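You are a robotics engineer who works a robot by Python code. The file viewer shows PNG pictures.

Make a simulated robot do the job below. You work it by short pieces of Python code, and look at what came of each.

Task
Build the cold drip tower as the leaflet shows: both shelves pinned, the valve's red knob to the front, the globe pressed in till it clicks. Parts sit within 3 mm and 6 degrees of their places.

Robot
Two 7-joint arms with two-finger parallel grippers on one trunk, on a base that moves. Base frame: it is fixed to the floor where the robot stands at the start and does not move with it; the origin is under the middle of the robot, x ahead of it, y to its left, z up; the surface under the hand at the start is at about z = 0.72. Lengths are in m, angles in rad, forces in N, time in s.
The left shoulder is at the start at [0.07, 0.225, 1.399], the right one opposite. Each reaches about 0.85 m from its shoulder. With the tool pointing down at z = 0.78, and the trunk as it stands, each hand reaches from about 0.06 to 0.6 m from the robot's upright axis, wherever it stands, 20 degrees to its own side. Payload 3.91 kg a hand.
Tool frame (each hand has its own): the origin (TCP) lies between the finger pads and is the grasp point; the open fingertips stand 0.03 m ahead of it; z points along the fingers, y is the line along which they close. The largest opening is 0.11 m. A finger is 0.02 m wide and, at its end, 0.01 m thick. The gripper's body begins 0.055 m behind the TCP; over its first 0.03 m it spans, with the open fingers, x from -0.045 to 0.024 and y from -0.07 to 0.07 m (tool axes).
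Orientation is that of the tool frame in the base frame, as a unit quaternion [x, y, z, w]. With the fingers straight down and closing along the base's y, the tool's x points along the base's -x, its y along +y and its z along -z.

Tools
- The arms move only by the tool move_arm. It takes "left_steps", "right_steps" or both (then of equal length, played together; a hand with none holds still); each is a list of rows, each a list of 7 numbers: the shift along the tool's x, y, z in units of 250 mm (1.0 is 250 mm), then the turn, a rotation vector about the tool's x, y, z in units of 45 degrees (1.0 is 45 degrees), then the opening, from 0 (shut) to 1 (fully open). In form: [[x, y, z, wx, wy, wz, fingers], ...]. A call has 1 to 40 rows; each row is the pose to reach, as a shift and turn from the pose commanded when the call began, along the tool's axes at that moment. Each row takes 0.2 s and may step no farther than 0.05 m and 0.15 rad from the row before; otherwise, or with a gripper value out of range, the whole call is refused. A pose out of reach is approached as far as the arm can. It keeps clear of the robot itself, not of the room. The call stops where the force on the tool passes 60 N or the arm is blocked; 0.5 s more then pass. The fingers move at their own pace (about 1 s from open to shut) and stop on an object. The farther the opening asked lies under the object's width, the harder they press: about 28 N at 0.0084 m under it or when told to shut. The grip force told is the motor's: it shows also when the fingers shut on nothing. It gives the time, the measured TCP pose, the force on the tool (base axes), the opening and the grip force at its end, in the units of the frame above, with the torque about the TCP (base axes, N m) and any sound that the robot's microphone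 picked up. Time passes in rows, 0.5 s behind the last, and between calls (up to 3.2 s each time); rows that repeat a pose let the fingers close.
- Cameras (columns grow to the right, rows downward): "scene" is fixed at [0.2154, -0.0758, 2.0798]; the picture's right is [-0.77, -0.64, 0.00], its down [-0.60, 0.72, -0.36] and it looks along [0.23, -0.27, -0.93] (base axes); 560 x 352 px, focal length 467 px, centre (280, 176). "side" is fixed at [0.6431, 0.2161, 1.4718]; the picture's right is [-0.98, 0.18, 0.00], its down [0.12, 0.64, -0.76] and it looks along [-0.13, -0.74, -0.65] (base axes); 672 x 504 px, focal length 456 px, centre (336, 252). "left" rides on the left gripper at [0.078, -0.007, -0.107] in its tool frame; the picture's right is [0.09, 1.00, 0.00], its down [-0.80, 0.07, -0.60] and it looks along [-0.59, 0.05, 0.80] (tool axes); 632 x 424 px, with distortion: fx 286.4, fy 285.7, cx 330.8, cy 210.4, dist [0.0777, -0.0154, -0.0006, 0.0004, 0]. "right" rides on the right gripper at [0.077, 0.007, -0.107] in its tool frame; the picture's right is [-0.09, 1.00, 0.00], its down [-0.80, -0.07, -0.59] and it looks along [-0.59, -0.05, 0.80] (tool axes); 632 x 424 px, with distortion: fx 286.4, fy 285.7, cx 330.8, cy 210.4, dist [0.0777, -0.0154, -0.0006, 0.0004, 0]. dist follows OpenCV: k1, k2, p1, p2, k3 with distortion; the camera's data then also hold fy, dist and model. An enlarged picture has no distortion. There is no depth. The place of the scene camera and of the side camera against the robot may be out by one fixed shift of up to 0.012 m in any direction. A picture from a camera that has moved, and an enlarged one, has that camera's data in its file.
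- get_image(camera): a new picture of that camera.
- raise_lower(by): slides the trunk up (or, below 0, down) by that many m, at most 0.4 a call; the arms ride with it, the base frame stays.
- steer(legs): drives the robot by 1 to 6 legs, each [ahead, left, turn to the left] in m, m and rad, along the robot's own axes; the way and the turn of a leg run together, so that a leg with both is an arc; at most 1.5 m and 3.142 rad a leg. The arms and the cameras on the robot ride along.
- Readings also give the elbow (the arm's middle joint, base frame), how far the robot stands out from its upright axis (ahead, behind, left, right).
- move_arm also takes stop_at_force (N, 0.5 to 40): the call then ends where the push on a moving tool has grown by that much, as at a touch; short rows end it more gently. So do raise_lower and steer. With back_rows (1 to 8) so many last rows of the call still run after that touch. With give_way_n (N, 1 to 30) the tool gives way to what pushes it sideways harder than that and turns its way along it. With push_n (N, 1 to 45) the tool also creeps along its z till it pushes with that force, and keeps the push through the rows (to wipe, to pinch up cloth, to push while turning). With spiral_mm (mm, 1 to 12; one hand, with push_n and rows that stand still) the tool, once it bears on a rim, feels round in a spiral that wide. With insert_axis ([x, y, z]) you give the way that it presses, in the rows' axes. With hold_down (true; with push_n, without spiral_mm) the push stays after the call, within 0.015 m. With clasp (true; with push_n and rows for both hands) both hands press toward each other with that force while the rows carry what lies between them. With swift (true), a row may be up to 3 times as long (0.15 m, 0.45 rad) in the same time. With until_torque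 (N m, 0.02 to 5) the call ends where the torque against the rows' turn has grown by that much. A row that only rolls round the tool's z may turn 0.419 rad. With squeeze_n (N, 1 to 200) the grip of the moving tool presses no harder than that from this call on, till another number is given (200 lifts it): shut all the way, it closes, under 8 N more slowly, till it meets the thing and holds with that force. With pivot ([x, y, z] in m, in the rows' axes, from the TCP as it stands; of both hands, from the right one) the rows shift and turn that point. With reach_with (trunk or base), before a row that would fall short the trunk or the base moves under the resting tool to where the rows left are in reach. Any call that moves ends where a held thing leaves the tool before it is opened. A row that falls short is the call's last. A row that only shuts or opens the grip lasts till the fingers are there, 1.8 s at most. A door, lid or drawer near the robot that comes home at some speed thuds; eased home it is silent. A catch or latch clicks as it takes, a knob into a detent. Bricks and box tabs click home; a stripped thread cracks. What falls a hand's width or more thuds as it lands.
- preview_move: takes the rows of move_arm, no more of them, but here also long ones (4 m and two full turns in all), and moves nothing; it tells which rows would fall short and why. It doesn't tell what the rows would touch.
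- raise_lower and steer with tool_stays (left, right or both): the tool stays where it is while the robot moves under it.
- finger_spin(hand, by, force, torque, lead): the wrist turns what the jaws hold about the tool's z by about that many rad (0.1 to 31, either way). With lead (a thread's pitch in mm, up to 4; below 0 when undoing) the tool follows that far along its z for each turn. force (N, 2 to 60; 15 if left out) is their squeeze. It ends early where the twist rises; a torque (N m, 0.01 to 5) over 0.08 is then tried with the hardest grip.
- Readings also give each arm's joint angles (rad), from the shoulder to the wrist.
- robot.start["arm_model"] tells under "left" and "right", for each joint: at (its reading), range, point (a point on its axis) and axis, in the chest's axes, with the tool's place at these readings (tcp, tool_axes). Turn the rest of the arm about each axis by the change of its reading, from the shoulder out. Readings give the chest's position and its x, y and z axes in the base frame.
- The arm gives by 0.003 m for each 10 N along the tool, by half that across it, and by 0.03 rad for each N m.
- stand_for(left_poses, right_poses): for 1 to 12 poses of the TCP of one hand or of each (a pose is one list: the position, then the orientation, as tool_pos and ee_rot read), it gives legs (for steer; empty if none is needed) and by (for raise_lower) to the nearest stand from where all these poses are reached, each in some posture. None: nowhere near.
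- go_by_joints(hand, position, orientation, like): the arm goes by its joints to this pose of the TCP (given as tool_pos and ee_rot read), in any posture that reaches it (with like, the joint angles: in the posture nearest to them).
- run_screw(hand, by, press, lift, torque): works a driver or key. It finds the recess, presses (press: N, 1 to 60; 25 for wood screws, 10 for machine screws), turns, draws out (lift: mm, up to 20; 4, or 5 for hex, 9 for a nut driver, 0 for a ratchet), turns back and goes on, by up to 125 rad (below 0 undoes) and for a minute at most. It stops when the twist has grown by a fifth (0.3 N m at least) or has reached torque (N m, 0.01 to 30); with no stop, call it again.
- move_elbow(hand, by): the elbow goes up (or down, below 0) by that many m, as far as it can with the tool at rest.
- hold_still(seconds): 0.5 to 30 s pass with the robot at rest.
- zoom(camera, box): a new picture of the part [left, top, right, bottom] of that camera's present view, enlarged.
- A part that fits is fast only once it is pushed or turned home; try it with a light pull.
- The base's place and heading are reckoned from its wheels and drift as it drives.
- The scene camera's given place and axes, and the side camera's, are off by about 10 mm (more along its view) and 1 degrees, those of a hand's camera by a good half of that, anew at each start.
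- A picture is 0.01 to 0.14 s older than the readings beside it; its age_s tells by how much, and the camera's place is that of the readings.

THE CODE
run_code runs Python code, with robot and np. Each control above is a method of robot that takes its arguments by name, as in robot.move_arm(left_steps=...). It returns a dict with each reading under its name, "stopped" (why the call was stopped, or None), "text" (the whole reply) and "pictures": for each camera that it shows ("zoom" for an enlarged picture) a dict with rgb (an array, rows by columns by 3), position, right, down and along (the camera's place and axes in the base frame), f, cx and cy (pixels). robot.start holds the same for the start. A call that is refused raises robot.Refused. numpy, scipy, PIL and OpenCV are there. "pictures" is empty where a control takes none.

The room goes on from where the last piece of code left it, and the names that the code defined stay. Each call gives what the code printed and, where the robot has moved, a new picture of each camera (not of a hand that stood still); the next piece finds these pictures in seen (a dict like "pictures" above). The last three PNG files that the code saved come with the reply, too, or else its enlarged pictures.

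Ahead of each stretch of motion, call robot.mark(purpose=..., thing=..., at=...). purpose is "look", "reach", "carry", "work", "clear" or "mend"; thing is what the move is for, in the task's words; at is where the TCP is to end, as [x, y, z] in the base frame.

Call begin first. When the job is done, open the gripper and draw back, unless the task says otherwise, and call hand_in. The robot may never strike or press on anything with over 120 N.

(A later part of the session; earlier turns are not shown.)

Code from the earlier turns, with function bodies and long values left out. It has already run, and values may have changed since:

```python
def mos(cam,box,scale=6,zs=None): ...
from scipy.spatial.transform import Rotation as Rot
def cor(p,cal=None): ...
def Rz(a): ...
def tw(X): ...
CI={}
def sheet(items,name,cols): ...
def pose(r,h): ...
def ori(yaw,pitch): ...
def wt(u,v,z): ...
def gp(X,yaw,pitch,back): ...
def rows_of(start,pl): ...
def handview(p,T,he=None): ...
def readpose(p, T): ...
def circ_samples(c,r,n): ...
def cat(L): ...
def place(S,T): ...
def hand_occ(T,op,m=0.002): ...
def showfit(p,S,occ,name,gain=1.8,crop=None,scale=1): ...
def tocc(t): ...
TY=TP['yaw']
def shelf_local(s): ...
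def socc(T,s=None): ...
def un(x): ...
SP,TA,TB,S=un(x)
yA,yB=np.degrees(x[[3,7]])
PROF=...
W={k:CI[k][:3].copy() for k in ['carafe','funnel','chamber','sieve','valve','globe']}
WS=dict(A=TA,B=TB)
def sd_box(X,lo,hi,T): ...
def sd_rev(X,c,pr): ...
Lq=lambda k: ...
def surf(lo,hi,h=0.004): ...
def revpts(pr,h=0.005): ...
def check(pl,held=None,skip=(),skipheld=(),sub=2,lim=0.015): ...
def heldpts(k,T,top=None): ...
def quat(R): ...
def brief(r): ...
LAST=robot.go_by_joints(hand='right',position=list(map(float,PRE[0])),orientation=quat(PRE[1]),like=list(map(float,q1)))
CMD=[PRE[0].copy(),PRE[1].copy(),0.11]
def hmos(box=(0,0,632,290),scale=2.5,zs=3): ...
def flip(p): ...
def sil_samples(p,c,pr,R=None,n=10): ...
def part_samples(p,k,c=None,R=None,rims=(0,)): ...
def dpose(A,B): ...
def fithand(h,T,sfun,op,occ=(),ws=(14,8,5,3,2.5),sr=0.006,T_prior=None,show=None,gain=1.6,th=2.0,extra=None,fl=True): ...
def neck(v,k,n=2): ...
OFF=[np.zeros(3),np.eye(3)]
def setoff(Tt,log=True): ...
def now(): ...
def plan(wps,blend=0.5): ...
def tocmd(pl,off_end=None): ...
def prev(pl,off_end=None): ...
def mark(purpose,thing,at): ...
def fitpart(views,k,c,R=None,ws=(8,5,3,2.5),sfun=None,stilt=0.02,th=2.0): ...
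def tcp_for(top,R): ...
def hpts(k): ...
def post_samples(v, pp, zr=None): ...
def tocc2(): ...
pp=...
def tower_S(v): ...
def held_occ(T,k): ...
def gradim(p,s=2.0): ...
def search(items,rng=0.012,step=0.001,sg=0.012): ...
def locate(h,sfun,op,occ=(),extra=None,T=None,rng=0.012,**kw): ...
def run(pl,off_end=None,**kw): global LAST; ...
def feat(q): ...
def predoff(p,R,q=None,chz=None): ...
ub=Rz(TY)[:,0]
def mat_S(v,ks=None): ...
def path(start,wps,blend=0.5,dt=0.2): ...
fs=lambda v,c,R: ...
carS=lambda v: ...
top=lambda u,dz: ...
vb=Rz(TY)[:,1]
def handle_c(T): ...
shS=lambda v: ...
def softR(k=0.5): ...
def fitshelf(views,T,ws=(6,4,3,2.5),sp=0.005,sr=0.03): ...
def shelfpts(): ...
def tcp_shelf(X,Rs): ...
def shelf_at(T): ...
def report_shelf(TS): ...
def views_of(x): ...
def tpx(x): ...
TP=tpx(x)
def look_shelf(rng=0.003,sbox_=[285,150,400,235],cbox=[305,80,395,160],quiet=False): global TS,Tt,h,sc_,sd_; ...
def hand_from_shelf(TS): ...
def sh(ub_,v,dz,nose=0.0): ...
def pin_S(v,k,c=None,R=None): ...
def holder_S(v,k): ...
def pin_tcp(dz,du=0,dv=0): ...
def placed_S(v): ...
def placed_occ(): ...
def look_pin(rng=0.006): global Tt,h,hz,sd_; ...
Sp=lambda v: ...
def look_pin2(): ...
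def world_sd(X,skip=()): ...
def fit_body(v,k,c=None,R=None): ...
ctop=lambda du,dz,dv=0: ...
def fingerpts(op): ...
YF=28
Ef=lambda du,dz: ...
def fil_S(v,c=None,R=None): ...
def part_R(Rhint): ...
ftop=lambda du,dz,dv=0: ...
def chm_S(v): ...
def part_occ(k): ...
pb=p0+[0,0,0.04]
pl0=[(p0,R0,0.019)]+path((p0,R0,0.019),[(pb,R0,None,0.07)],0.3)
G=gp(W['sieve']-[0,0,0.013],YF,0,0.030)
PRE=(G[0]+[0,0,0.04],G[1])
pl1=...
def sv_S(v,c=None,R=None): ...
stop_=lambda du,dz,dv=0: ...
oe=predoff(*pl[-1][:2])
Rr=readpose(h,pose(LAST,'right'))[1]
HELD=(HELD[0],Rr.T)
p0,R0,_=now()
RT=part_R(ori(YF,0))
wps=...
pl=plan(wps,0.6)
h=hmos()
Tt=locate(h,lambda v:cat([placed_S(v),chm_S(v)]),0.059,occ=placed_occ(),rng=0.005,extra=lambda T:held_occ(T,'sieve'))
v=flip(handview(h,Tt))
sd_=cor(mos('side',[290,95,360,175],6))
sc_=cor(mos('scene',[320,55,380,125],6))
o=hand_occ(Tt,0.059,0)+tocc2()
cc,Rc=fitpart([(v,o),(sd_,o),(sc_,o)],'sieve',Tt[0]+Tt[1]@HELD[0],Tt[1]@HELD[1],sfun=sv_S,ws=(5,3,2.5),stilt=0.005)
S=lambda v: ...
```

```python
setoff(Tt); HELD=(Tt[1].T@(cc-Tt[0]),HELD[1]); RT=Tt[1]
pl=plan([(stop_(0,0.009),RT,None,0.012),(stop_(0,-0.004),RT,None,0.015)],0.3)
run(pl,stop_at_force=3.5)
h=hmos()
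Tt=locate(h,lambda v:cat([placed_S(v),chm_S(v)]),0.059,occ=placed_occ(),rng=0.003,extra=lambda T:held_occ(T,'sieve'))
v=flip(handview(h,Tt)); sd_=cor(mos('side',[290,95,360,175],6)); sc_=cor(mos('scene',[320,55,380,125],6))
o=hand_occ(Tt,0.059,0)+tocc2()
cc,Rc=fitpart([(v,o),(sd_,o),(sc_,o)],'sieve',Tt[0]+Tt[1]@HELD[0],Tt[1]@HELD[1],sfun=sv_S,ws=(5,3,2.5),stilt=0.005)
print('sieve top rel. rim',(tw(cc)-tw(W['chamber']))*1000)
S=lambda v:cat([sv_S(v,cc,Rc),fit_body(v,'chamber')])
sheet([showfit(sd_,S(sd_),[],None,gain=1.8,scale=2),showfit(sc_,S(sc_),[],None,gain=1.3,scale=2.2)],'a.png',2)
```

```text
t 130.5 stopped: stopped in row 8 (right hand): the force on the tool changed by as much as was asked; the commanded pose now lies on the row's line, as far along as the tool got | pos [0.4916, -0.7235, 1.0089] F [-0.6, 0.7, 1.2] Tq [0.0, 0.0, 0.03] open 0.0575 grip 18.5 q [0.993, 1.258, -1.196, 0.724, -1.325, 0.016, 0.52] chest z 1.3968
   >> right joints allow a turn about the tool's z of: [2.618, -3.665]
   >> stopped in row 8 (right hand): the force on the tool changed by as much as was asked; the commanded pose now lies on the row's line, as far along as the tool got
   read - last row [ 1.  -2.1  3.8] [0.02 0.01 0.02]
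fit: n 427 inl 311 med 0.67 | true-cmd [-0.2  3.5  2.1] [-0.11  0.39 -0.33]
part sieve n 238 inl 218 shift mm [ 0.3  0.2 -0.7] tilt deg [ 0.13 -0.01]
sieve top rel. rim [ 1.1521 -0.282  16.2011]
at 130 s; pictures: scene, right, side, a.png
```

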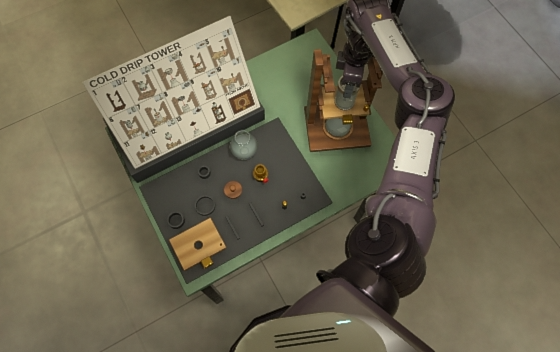

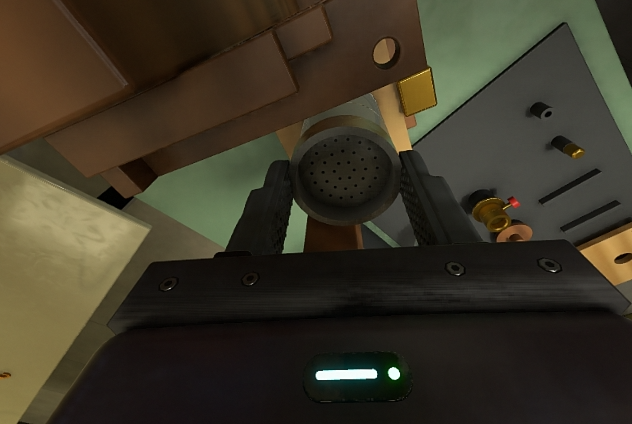

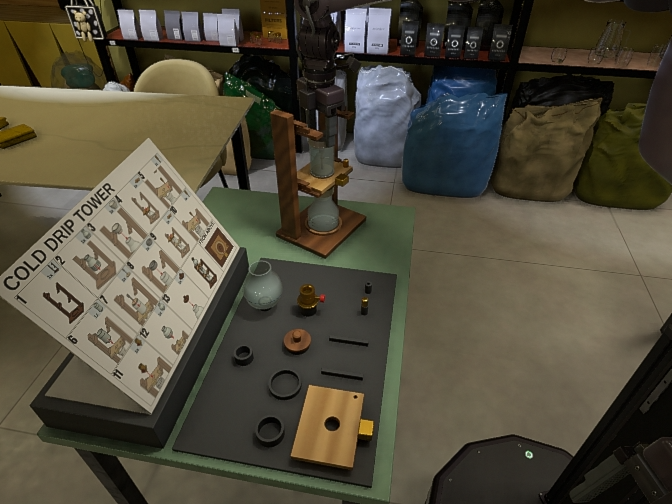

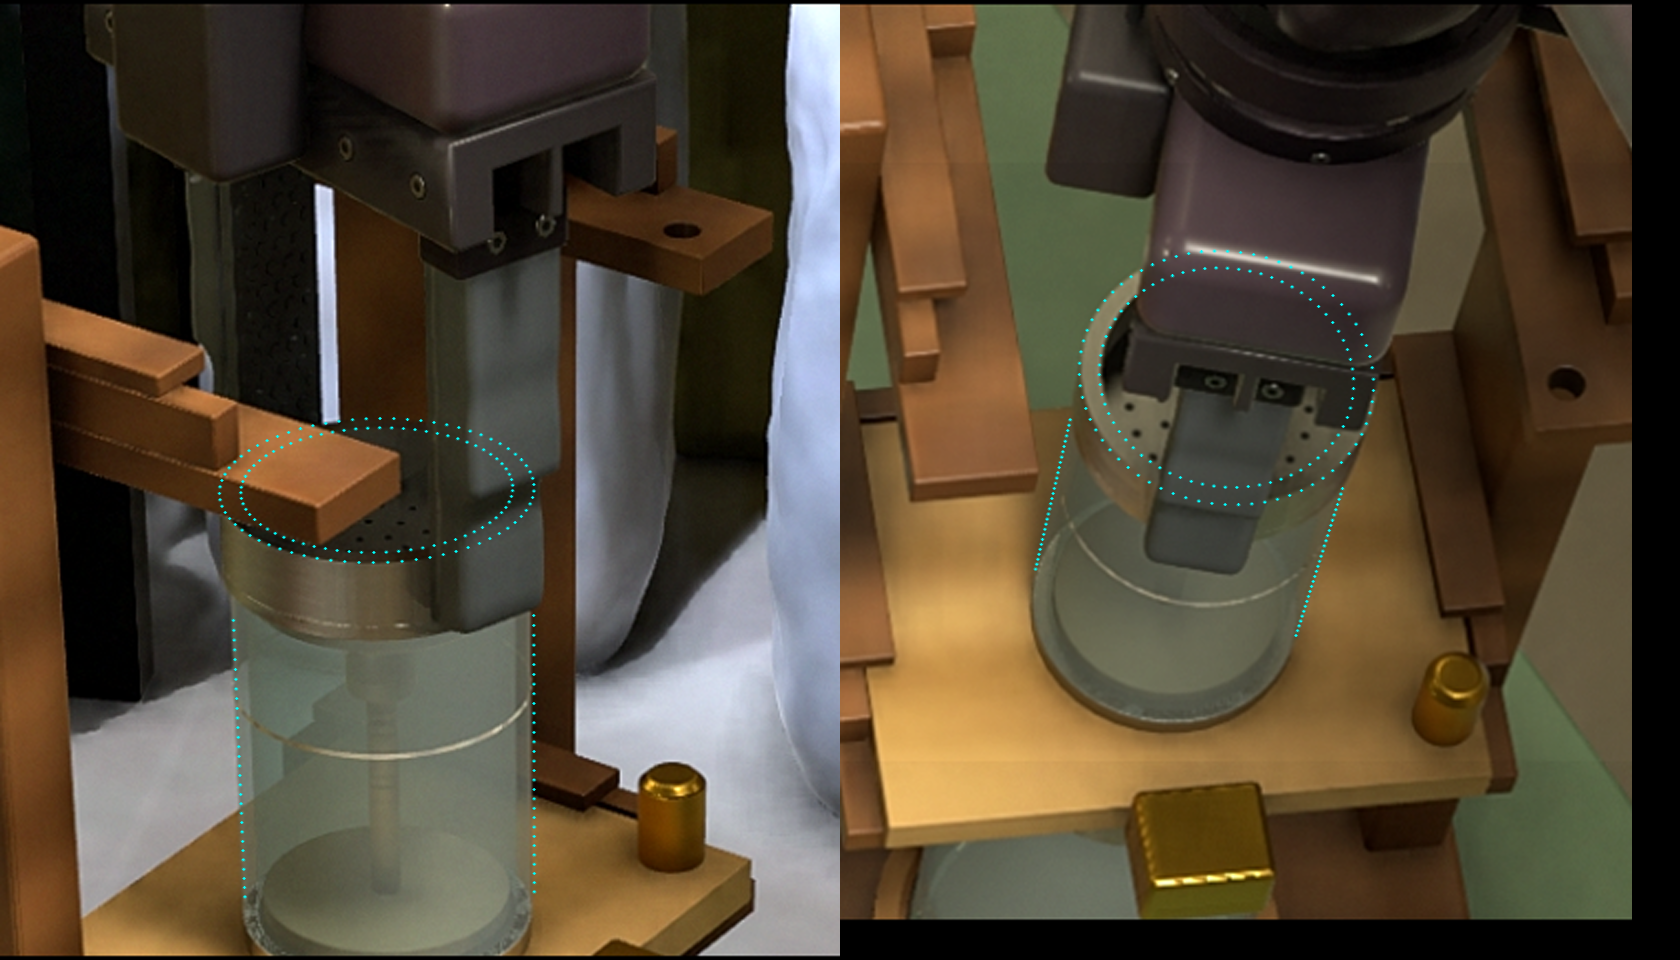

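```python
OFF[0]=Tt[0]-CMD[0]; OFF[1]=np.eye(3); W['sieve']=cc.copy(); PROF['sieve']=[(0.0295,0),(0.0295,-0.016),(0.0245,-0.0165),(0.0245,-0.022)]
p0,R0,_=now(); pb=p0+[0,0,0.028]
pl0=[(p0,R0,0.068)]+path((p0,R0,0.068),[(pb,R0,None,0.07)],0.3); check(pl0)
G=gp(handle_c(WS['B']),yB,40,0.0265); PRE=(G[0]-0.03*G[1][:,2]+[0,0,0.02],G[1])
pl1=path((pb,R0,0.068),[(pb-0.12*ub+[0,0,0.0],ori(YF-8,3),0.045,0.16),([0.44,-0.40,0.95],ori(-2,22),None,0.24),(PRE[0]+[-0.015,-0.02,0.035],ori(yB+2,39),None,0.22),(PRE[0],PRE[1],None,0.1)],0.6); check(pl1,lim=0.03); oe=predoff(*PRE)
HELD_save=HELD; HELD=(G[1].T@(WS['B'][0]-G[0]),G[1].T@WS['B'][1]); ZR=TP['zu']; zs=ZR+SP['th']
pl2=path((*G,0.0),[(G[0]+[0,0,0.04],G[1],None,0.09),(*tcp_shelf([0.50,-0.33,0.97],Rz(np.radians(-27))),None,0.2),(*tcp_shelf(wt(-0.105,0.012,zs+0.010),Rz(TY+0.03)),None,0.2),(*tcp_shelf(wt(-0.05,0,zs+0.008),Rz(TY)),None,0.09),(*sh(0.095,0,0),None,0.1)],0.6)
print(robot.preview_move(right_steps=rows_of(CMD,tocmd(pl0[::2]+pl1[::2]+pl2[::2]+[pl2[-1]])))['text'])
```

```text
5 rows; finger-sieve 4.5@1 | finger-chamber 5.7@0
21 rows; finger-sieve 15.7@2 | finger-tower 24.0@1 | finger-shelfB 28.9@20
predicted offset [-1.6 -2.4  5.2] +- [1.1 1.4 1. ] q [ 0.51  0.4  -1.79  1.43  0.61 -1.25  1.53]
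every row is in reach
at 130 s; pictures: scene, side
```

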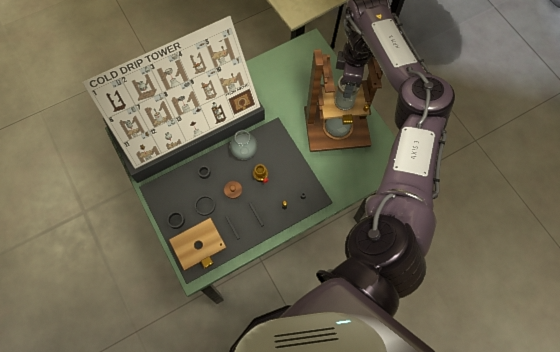

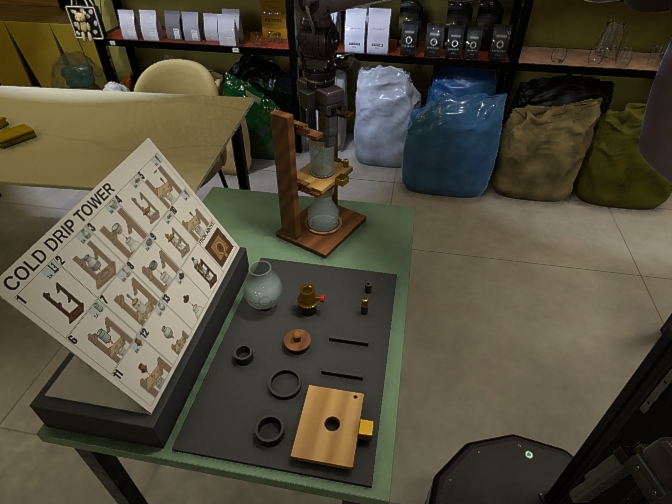

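```python
mark('clear','sieve',pb); run(pl0)
mark('reach','upper shelf',G[0]); run(pl1,oe)
h=hmos()
Tt=locate(h,lambda v:cat([place(shelf_local(SP),WS['B']),circ_samples(CI['ringB'][:3],CI['ringB'][3],40),circ_samples(CI['lid'][:3],CI['lid'][3],40)]),0.045,occ=socc(WS['B']),show='a.png',gain=1.2,rng=0.006)
sd_=cor(mos('side',[285,95,370,200],6)); sc_=cor(mos('scene',[305,55,390,135],6))
cc,Rc=fitpart([(sd_,tocc2()),(sc_,tocc2())],'sieve',W['sieve'],sfun=sv_S,ws=(4,3,2.5)); W['sieve']=cc.copy(); print('sieve',tw(cc))
cc,Rc=fitpart([(sd_,tocc2()),(sc_,tocc2())],'chamber',W['chamber'],sfun=lambda v,c,R:cat([sil_samples(v,c,[(0.0286,-0.002),(0.0286,-0.074)],R,n=30),place(circ_samples([0,0,-0.079],0.0286,40),(c,R))]),ws=(4,3,2.5),stilt=0.003); W['chamber']=cc.copy(); print('chamber',tw(cc))
S=lambda v:cat([sv_S(v),fit_body(v,'chamber'),placed_S(v)])
sheet([showfit(sd_,S(sd_),placed_occ(),None,gain=1.8,scale=1.6),showfit(sc_,S(sc_),placed_occ(),None,gain=1.3,scale=1.8)],'b.png',2)
```

```text
t 132.2 stopped: None | pos [0.4918, -0.7247, 1.0379] F [-0.7, 0.6, 0.7] Tq [0.02, -0.01, 0.01] open 0.0677 grip 0.0 q [1.04, 1.302, -1.176, 0.775, -1.391, -0.014, 0.529] chest z 1.3968
   >> right joints allow a turn about the tool's z of: [2.443, -3.665]
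   read - last row [ 1.2 -3.3  1. ] [ 0.16 -0.07  0.02]
t 137.4 stopped: None | pos [0.4832, -0.1252, 0.808] F [-0.1, 0.9, 0.3] Tq [0.02, 0.0, 0.01] open 0.0452 grip 0.0 q [0.579, 0.394, -1.869, 1.429, 0.447, -1.274, 1.747] chest z 1.3979
   >> right joints allow a turn about the tool's z of: [2.793, -6.283]
   read - last row [-0.9  0.7 -1.7] [0.05 0.13 0.2 ]
fit: n 217 inl 214 med 0.26 | true-cmd [-0.8 -4.3  4.1] [0.09 0.17 0.16]
part sieve n 235 inl 229 shift mm [-0.5 -0.8 -0.4] tilt deg [-0.07  0.02]
sieve [ 0.0412 -0.0012  0.9928]
part chamber n 175 inl 163 shift mm [ 0.3 -0.9  0.2] tilt deg [-0.03  0.04]
chamber [ 0.0407 -0.0004  0.9772]
at 137 s; pictures: scene, right, side, a.png, b.png
```

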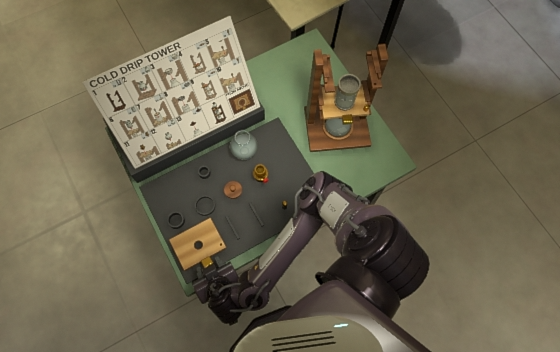

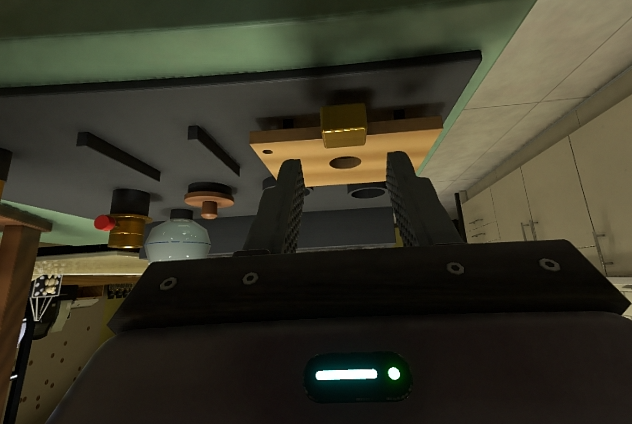

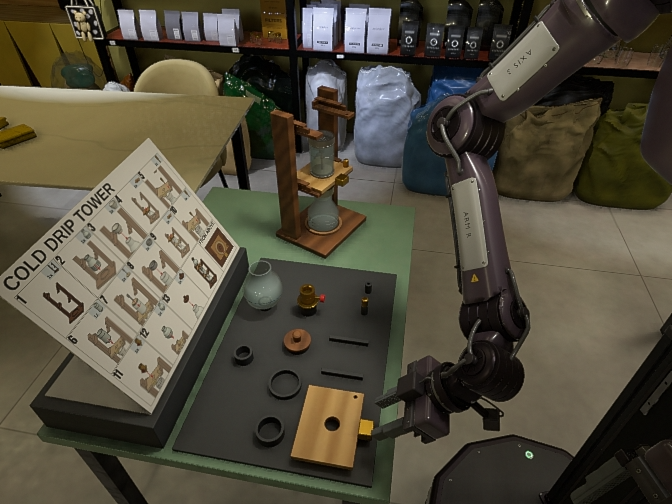

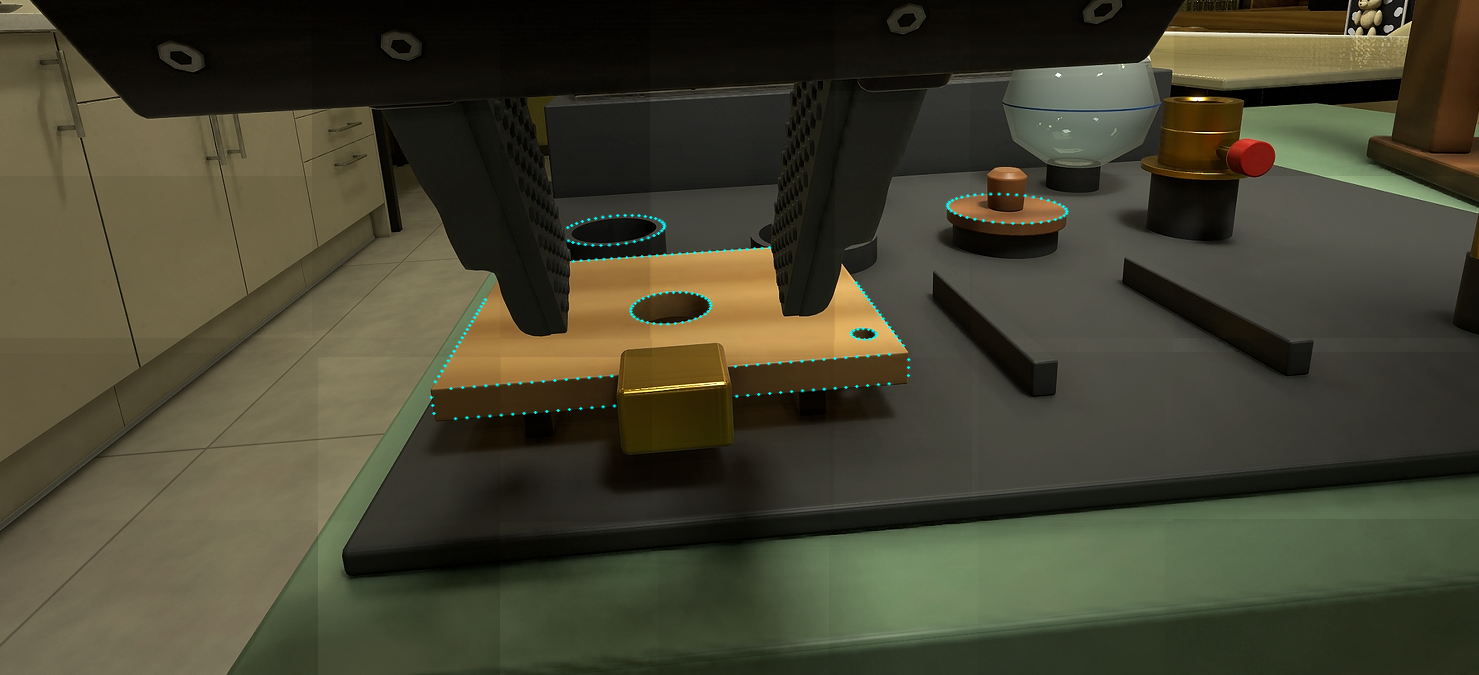

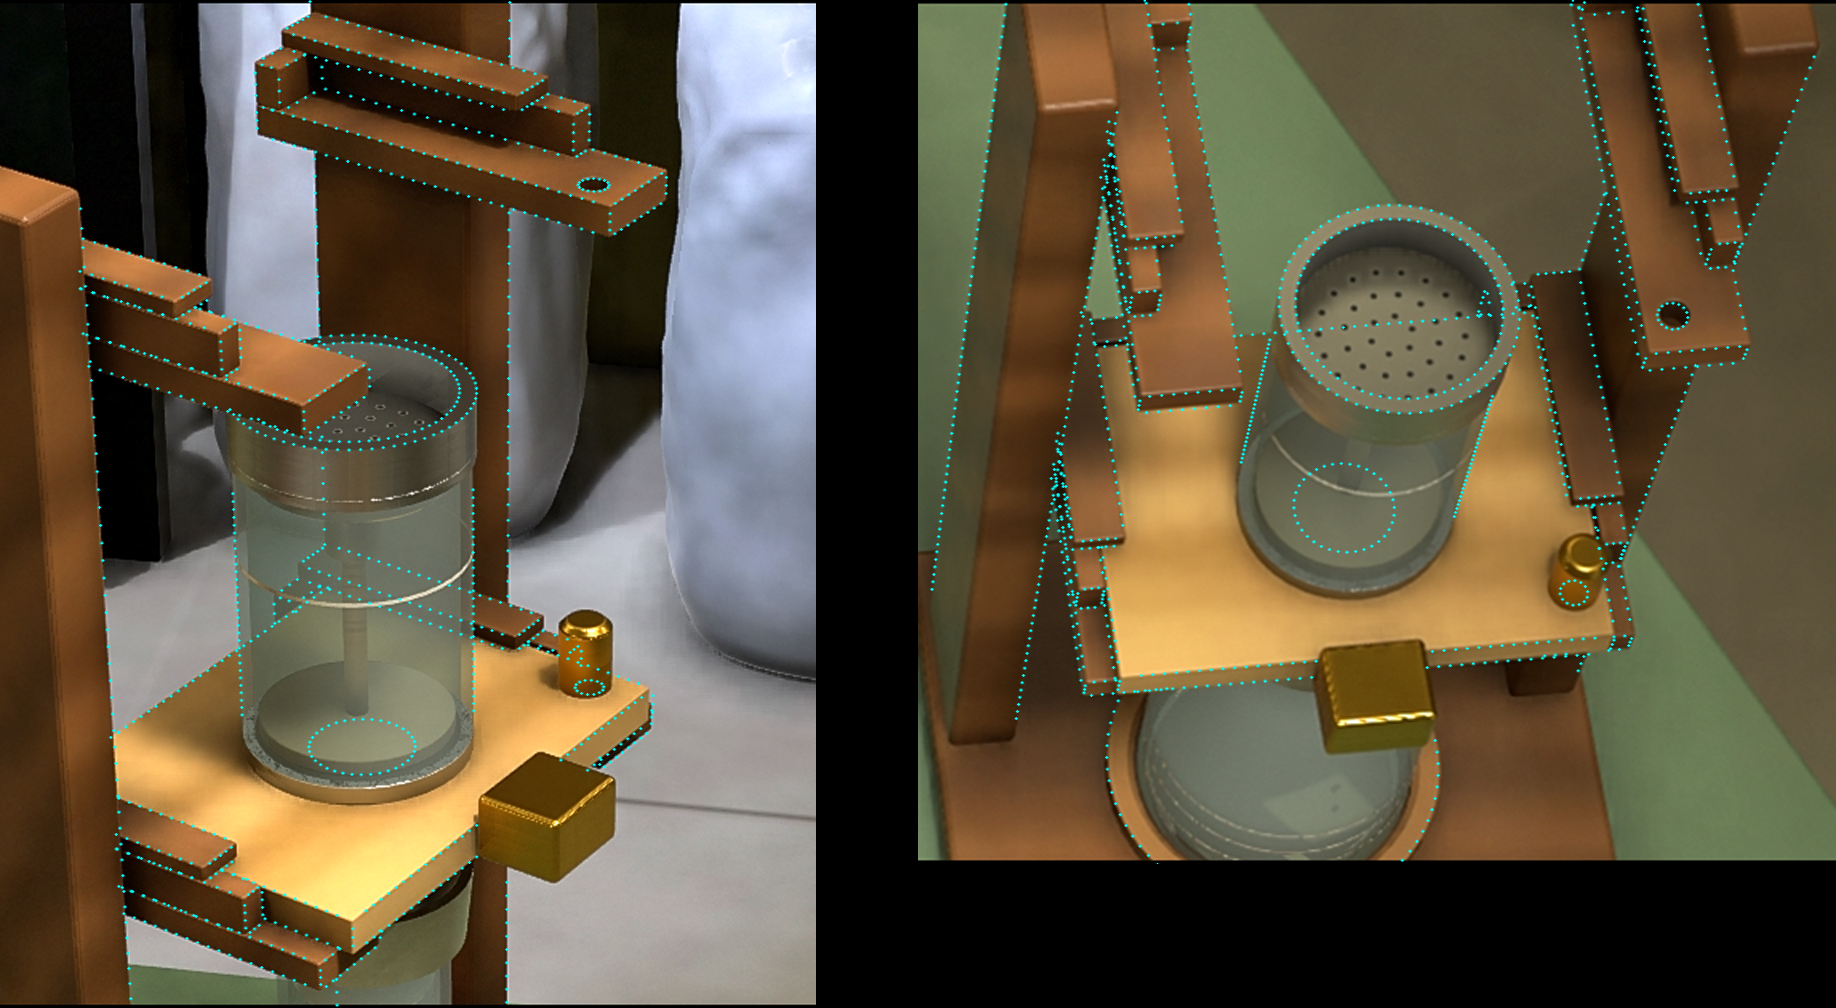

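```python
setoff(Tt)
pl=plan([(G[0]-0.012*G[1][:,2]+[0,0,0.003],G[1],None,0.07),(G[0],G[1],None,0.04)],0.4); check(pl)
run(pl+[(G[0],G[1],0.0)],softR(),squeeze_n=200)
h=hmos()
Tt=locate(h,lambda v:cat([place(shelf_local(SP),WS['B']),part_samples(v,'valve'),part_samples(v,'globe'),circ_samples(CI['lid'][:3],CI['lid'][3],40),post_samples(v,pp)]),0.027,occ=socc(WS['B']),rng=0.003)
v=flip(handview(h,Tt)); sd_=cor(mos('side',[280,375,390,480],6)); sc_=cor(mos('scene',[160,210,235,280],6)); o=hand_occ(Tt,0.027)
TS=fitshelf([(v,o),(sd_,o),(sc_,o)],WS['B'])
showfit(v,place(shelf_local(SP),TS),hand_occ(Tt,0.027,0)+socc(TS),'a.png',gain=1.2)
HELD=(Tt[1].T@(TS[0]-Tt[0]),Tt[1].T@TS[1]); print(HELD[0],np.degrees(Rot.from_matrix(HELD[1]@ori(0,40)).as_rotvec()))
setoff(Tt); del WS['B']; p0,R0,_=now()
wps=[(p0+[0,0,0.04],R0,None,0.09),(*tcp_shelf([0.51,-0.31,0.96],Rz(np.radians(-26))),None,0.22),(*tcp_shelf(wt(-0.105,0.03,zs+0.008),Rz(TY+0.07)),None,0.22),(*tcp_shelf(wt(-0.085,0.0,zs+0.010),Rz(TY)),None,0.12),(*sh(0.008,0,0.007),None,0.08)]
pl=plan(wps,0.6); check(pl,held=(shelfpts(),0.027),lim=0.03); oe=predoff(*pl[-1][:2]); prev(pl,oe)
```

```text
7 rows; finger-shelfB 2.1@6 | finger-supB 7.9@6 | finger-table 9.5@6
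t 140.0 stopped: None | pos [0.5018, -0.1327, 0.7687] F [-0.3, -0.3, 0.0] Tq [0.06, 0.02, 0.01] open 0.0271 grip 28.3 q [0.525, 0.323, -1.808, 1.218, 0.36, -1.145, 1.806] chest z 1.3969
   >> right joints allow a turn about the tool's z of: [2.618, -6.283]
   read - last row [ 0.5 -1.8  0.8] [ 0.02  0.34 -0.12]
fit: n 240 inl 221 med 0.25 | true-cmd [-1.  -4.3  5.4] [ 0.01  0.34 -0.32]
shelf n 591 inl 551 shift mm [-0.2 -0.6  0. ] turn deg [ 0.09 -0.18  0.32]
[-0.0448 -0.      0.0609] [-0.6662 -0.3603 -0.3726]
21 rows; held-supB -0.8@0 | held-tower 7.0@20 | finger-supB 11.4@0 | held-table 12.2@0 | finger-table 14.1@0 | held-ringA 16.7@0 | held-ringB 22.7@0
predicted offset [-0.8  1.1 -0.3] +- [1.3 1.  0.9] q [ 0.77  2.1  -1.65  2.23 -0.17 -0.61  2.22]
every row is in reach
at 140 s; pictures: scene, right, side, a.png
```

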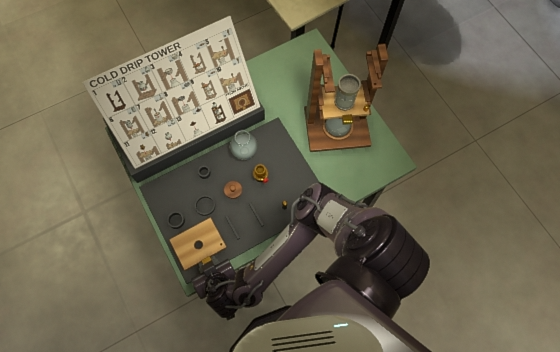

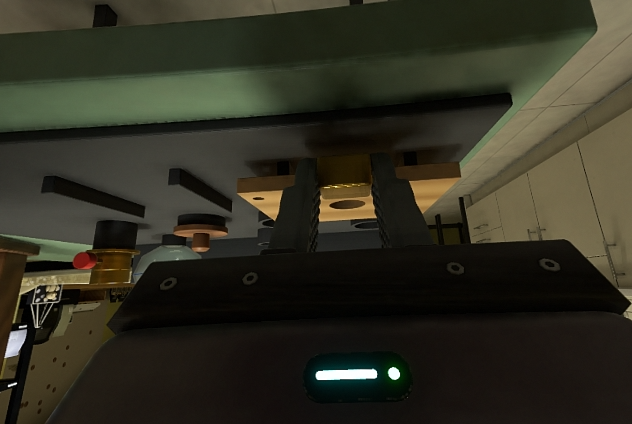

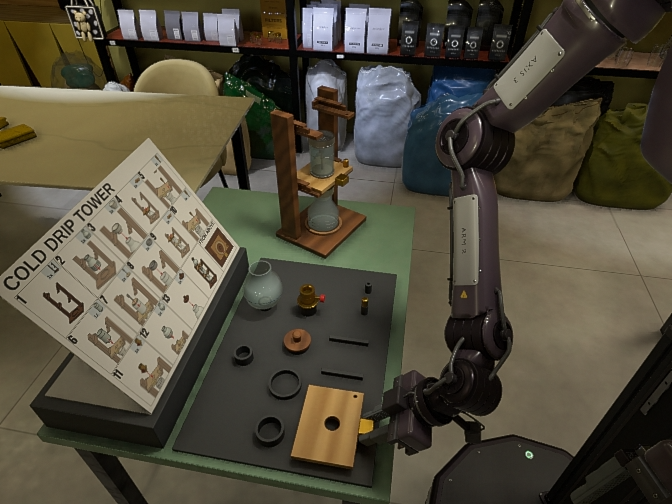

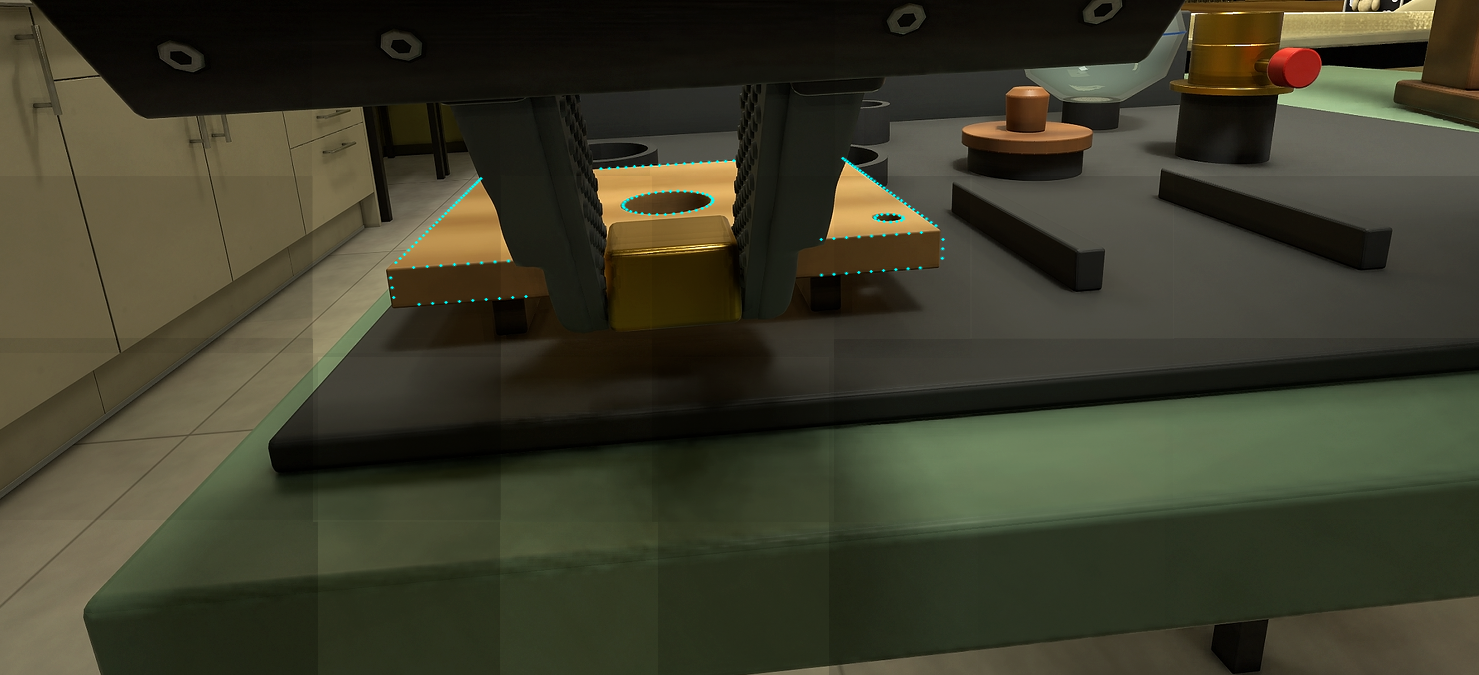

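```python
mark('carry','upper shelf',pl[-1][0]); run(pl,oe)
def look_shelf(rng=0.003,sbox_=[280,90,410,170],cbox=[305,45,405,140]):
    global h,Tt,TS,sd_,sc_
    h=hmos()
    Tt=locate(h,lambda v:cat([placed_S(v),fit_body(v,'chamber'),part_samples(v,'pin1',rims=())]),0.027,occ=placed_occ(),extra=lambda T:socc(shelf_at(T)),rng=rng)
    v=flip(handview(h,Tt)); sd_=cor(mos('side',sbox_,6)); sc_=cor(mos('scene',cbox,6)); o=hand_occ(Tt,0.027)+tocc2()
    TS=fitshelf([(v,o),(sd_,o),(sc_,o)],shelf_at(Tt))
    S=lambda v:cat([place(shelf_local(SP),TS),tower_S(v)])
    showfit(sc_,S(sc_),hand_occ(Tt,0.027,0)+socc(TS)+placed_occ(),'a.png',gain=1.3,scale=1.9)
    showfit(sd_,S(sd_),hand_occ(Tt,0.027,0)+socc(TS)+placed_occ(),'b.png',gain=1.8,scale=1.8)
    report_shelf(TS)
look_shelf(0.007)
```

```text
t 145.1 stopped: None | pos [0.3808, -0.6062, 1.0652] F [0.4, 0.6, -1.9] Tq [0.07, 0.12, -0.04] open 0.0271 grip 28.0 q [1.152, 2.155, -1.906, 2.224, -0.267, -0.627, 2.068] chest z 1.4004
   >> right joints allow a turn about the tool's z of: [1.222, -5.76]
   read - last row [ 2.8 -1.3 -0.7] [-0.07 -0.03  0.11]
fit: n 569 inl 522 med 0.26 | true-cmd [ 1.6  0.8 -0.1] [-0.06 -0.04  0.07]
shelf n 534 inl 490 shift mm [ 0.6  0.1 -0. ] turn deg [-0.2   0.03 -0.15]
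shelf bottom corners (u,v,z over rail): BL [10.4 66.9  7.3] BR [ 10.2 -63.    7.6] FL [-87.8  67.1   6.9] FR [-88.  -62.9   7.3] rot [-0.17 -0.18 -0.08]
at 145 s; pictures: scene, right, side, a.png, b.png
```

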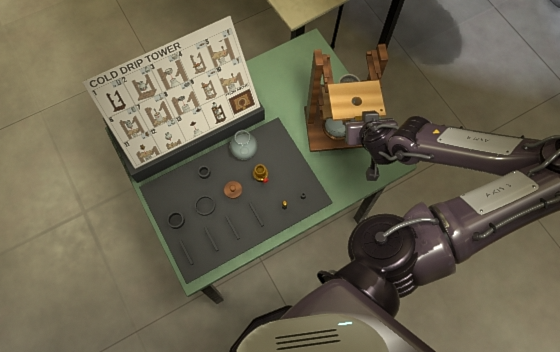

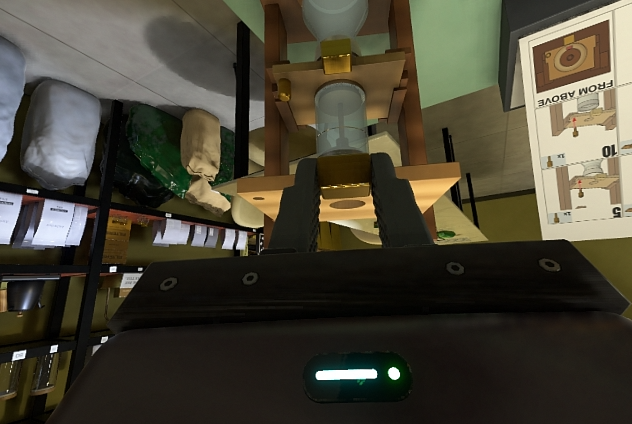

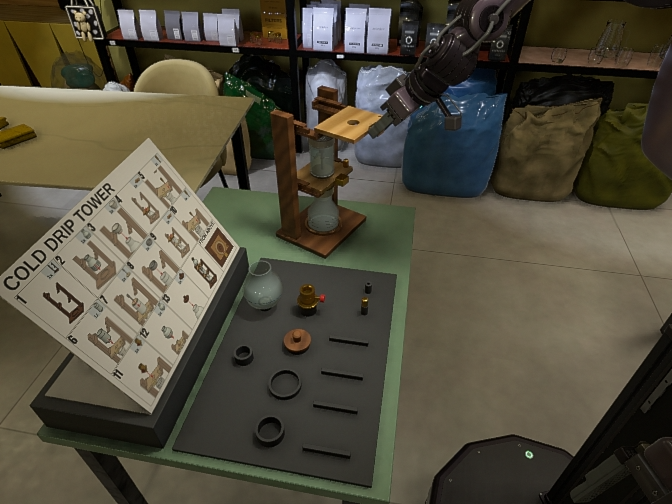

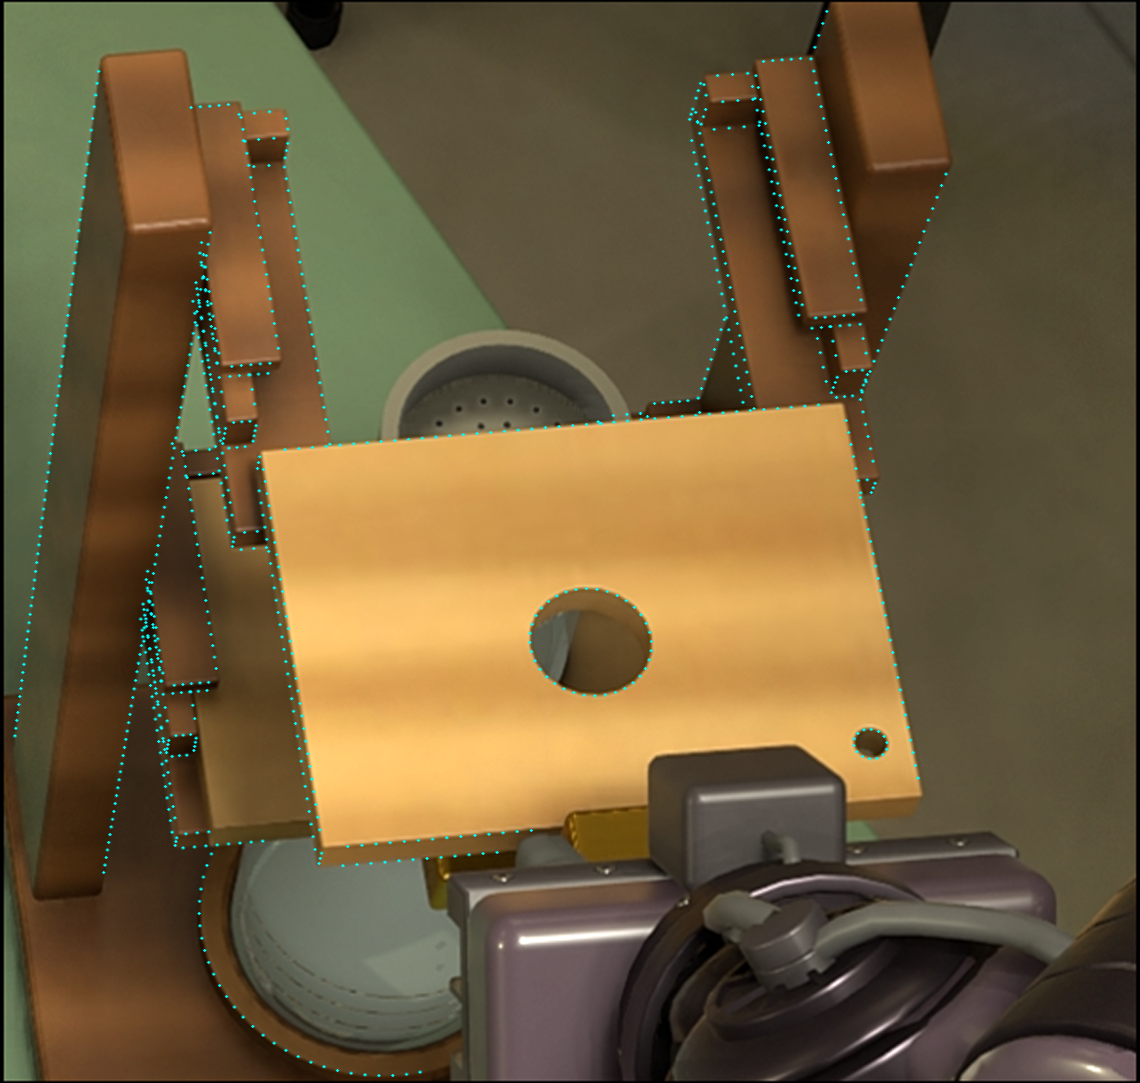

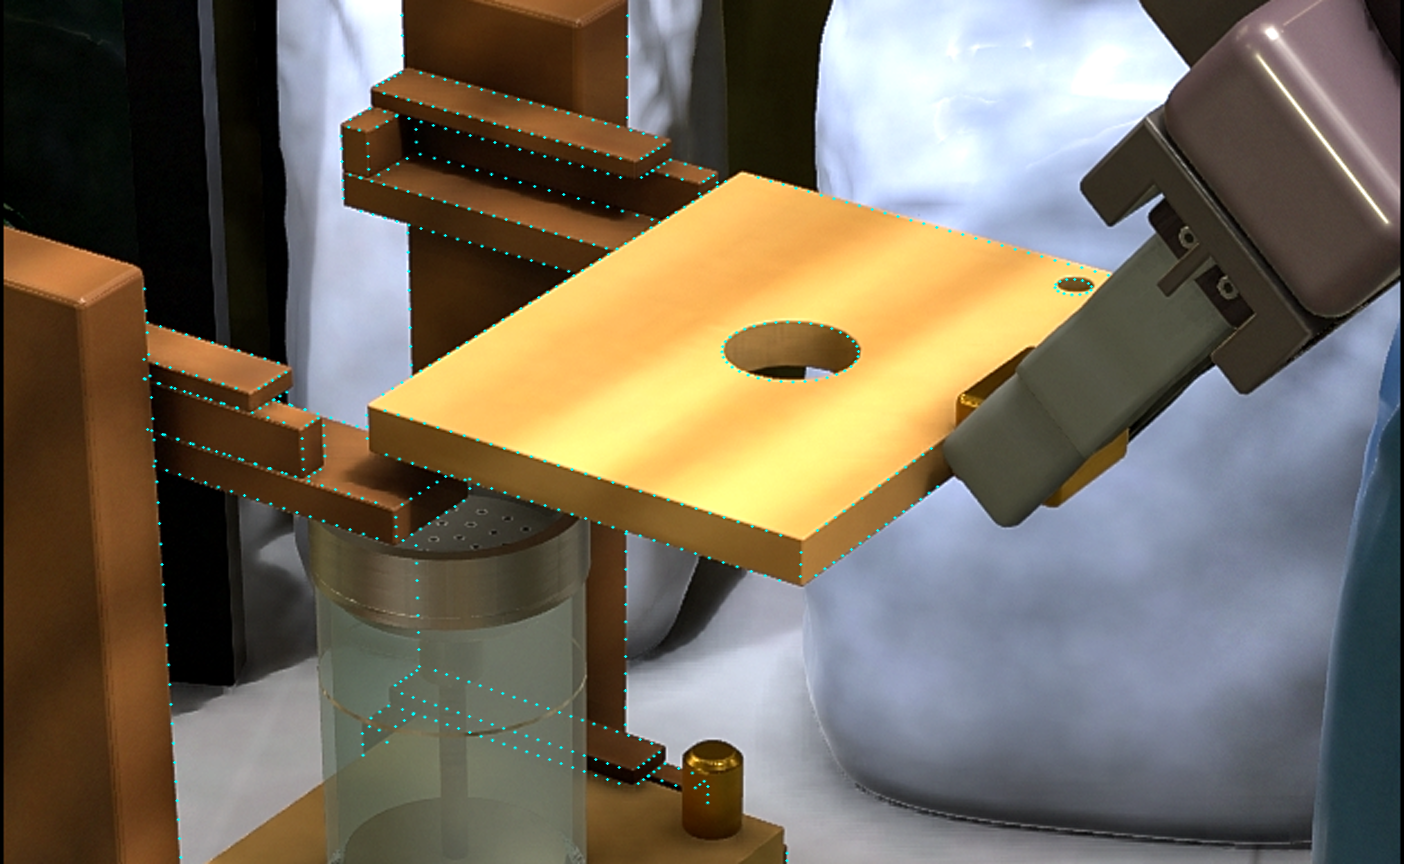

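```python
setoff(Tt); HELD=(Tt[1].T@(TS[0]-Tt[0]),Tt[1].T@TS[1])
def sh(ub_,v,dz,nose=0.0,yaw=0.0):
    Rs=Rz(TY+np.radians(yaw))@Rot.from_rotvec([0,np.radians(nose),0]).as_matrix()
    return tcp_shelf(wt(ub_,v,ZR+dz)-Rs@np.array([SP['db'],0,-SP['th']]),Rs)
pl=plan([(*sh(0.0155,-0.0011,0.0008,0.3,-2),None,0.015),(*sh(0.0218,-0.0011,0.0,0.3,-2),None,0.012),(*sh(0.0221,0.0011,0.0,0.3,-2),None,0.006),(*sh(0.028,0.0008,-0.0003,0.3,-1),None,0.012),(*sh(0.037,0,-0.0004,0.3,0),None,0.018),(*sh(0.060,0,0.0004,0,0),None,0.025),(*sh(0.097,0,0.0005),None,0.025)],0.2)
print(len(pl)); d=predoff(*pl[-1][:2])[0]-predoff(*now()[:2])[0]; print(d)
mark('work','upper shelf',pl[-1][0])
run(pl,(OFF[0]+d,OFF[1]),stop_at_force=5)
look_shelf()
```

```text
26
predicted offset [0.4 1.9 0.3] +- [0.7 0.6 0.5] q [ 1.12  1.94 -1.76  1.93 -0.39 -0.49  2.17]
predicted offset [ 1.1  1.  -0.1] +- [0.5 0.5 0.5] q [ 1.02  2.11 -1.82  2.22 -0.24 -0.62  2.13]
[-0.0007  0.001   0.0004]
t 150.7 stopped: None | pos [0.4397, -0.6715, 1.0584] F [0.5, 3.7, -1.1] Tq [0.16, 0.06, 0.16] open 0.0271 grip 27.8 q [1.197, 1.965, -1.813, 1.93, -0.403, -0.485, 2.131] chest z 1.4006
   >> right joints allow a turn about the tool's z of: [1.571, -5.411]
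   read - last row [ 1.3 -2.6 -0.6] [0.14 0.21 0.18]
fit: n 592 inl 513 med 0.27 | true-cmd [-0.4  1.6  1.1] [0.39 0.36 0.32]
shelf n 353 inl 345 shift mm [-0.7  0.4  0.6] turn deg [-0.36 -0.35 -0.13]
shelf bottom corners (u,v,z over rail): BL [95.  64.2  1.1] BR [ 95.3 -65.7   1. ] FL [-3.1 64.   1.2] FR [ -2.9 -65.9   1.2] rot [0.03 0.09 0.12]
at 151 s; pictures: scene, right, side, a.png, b.png
```

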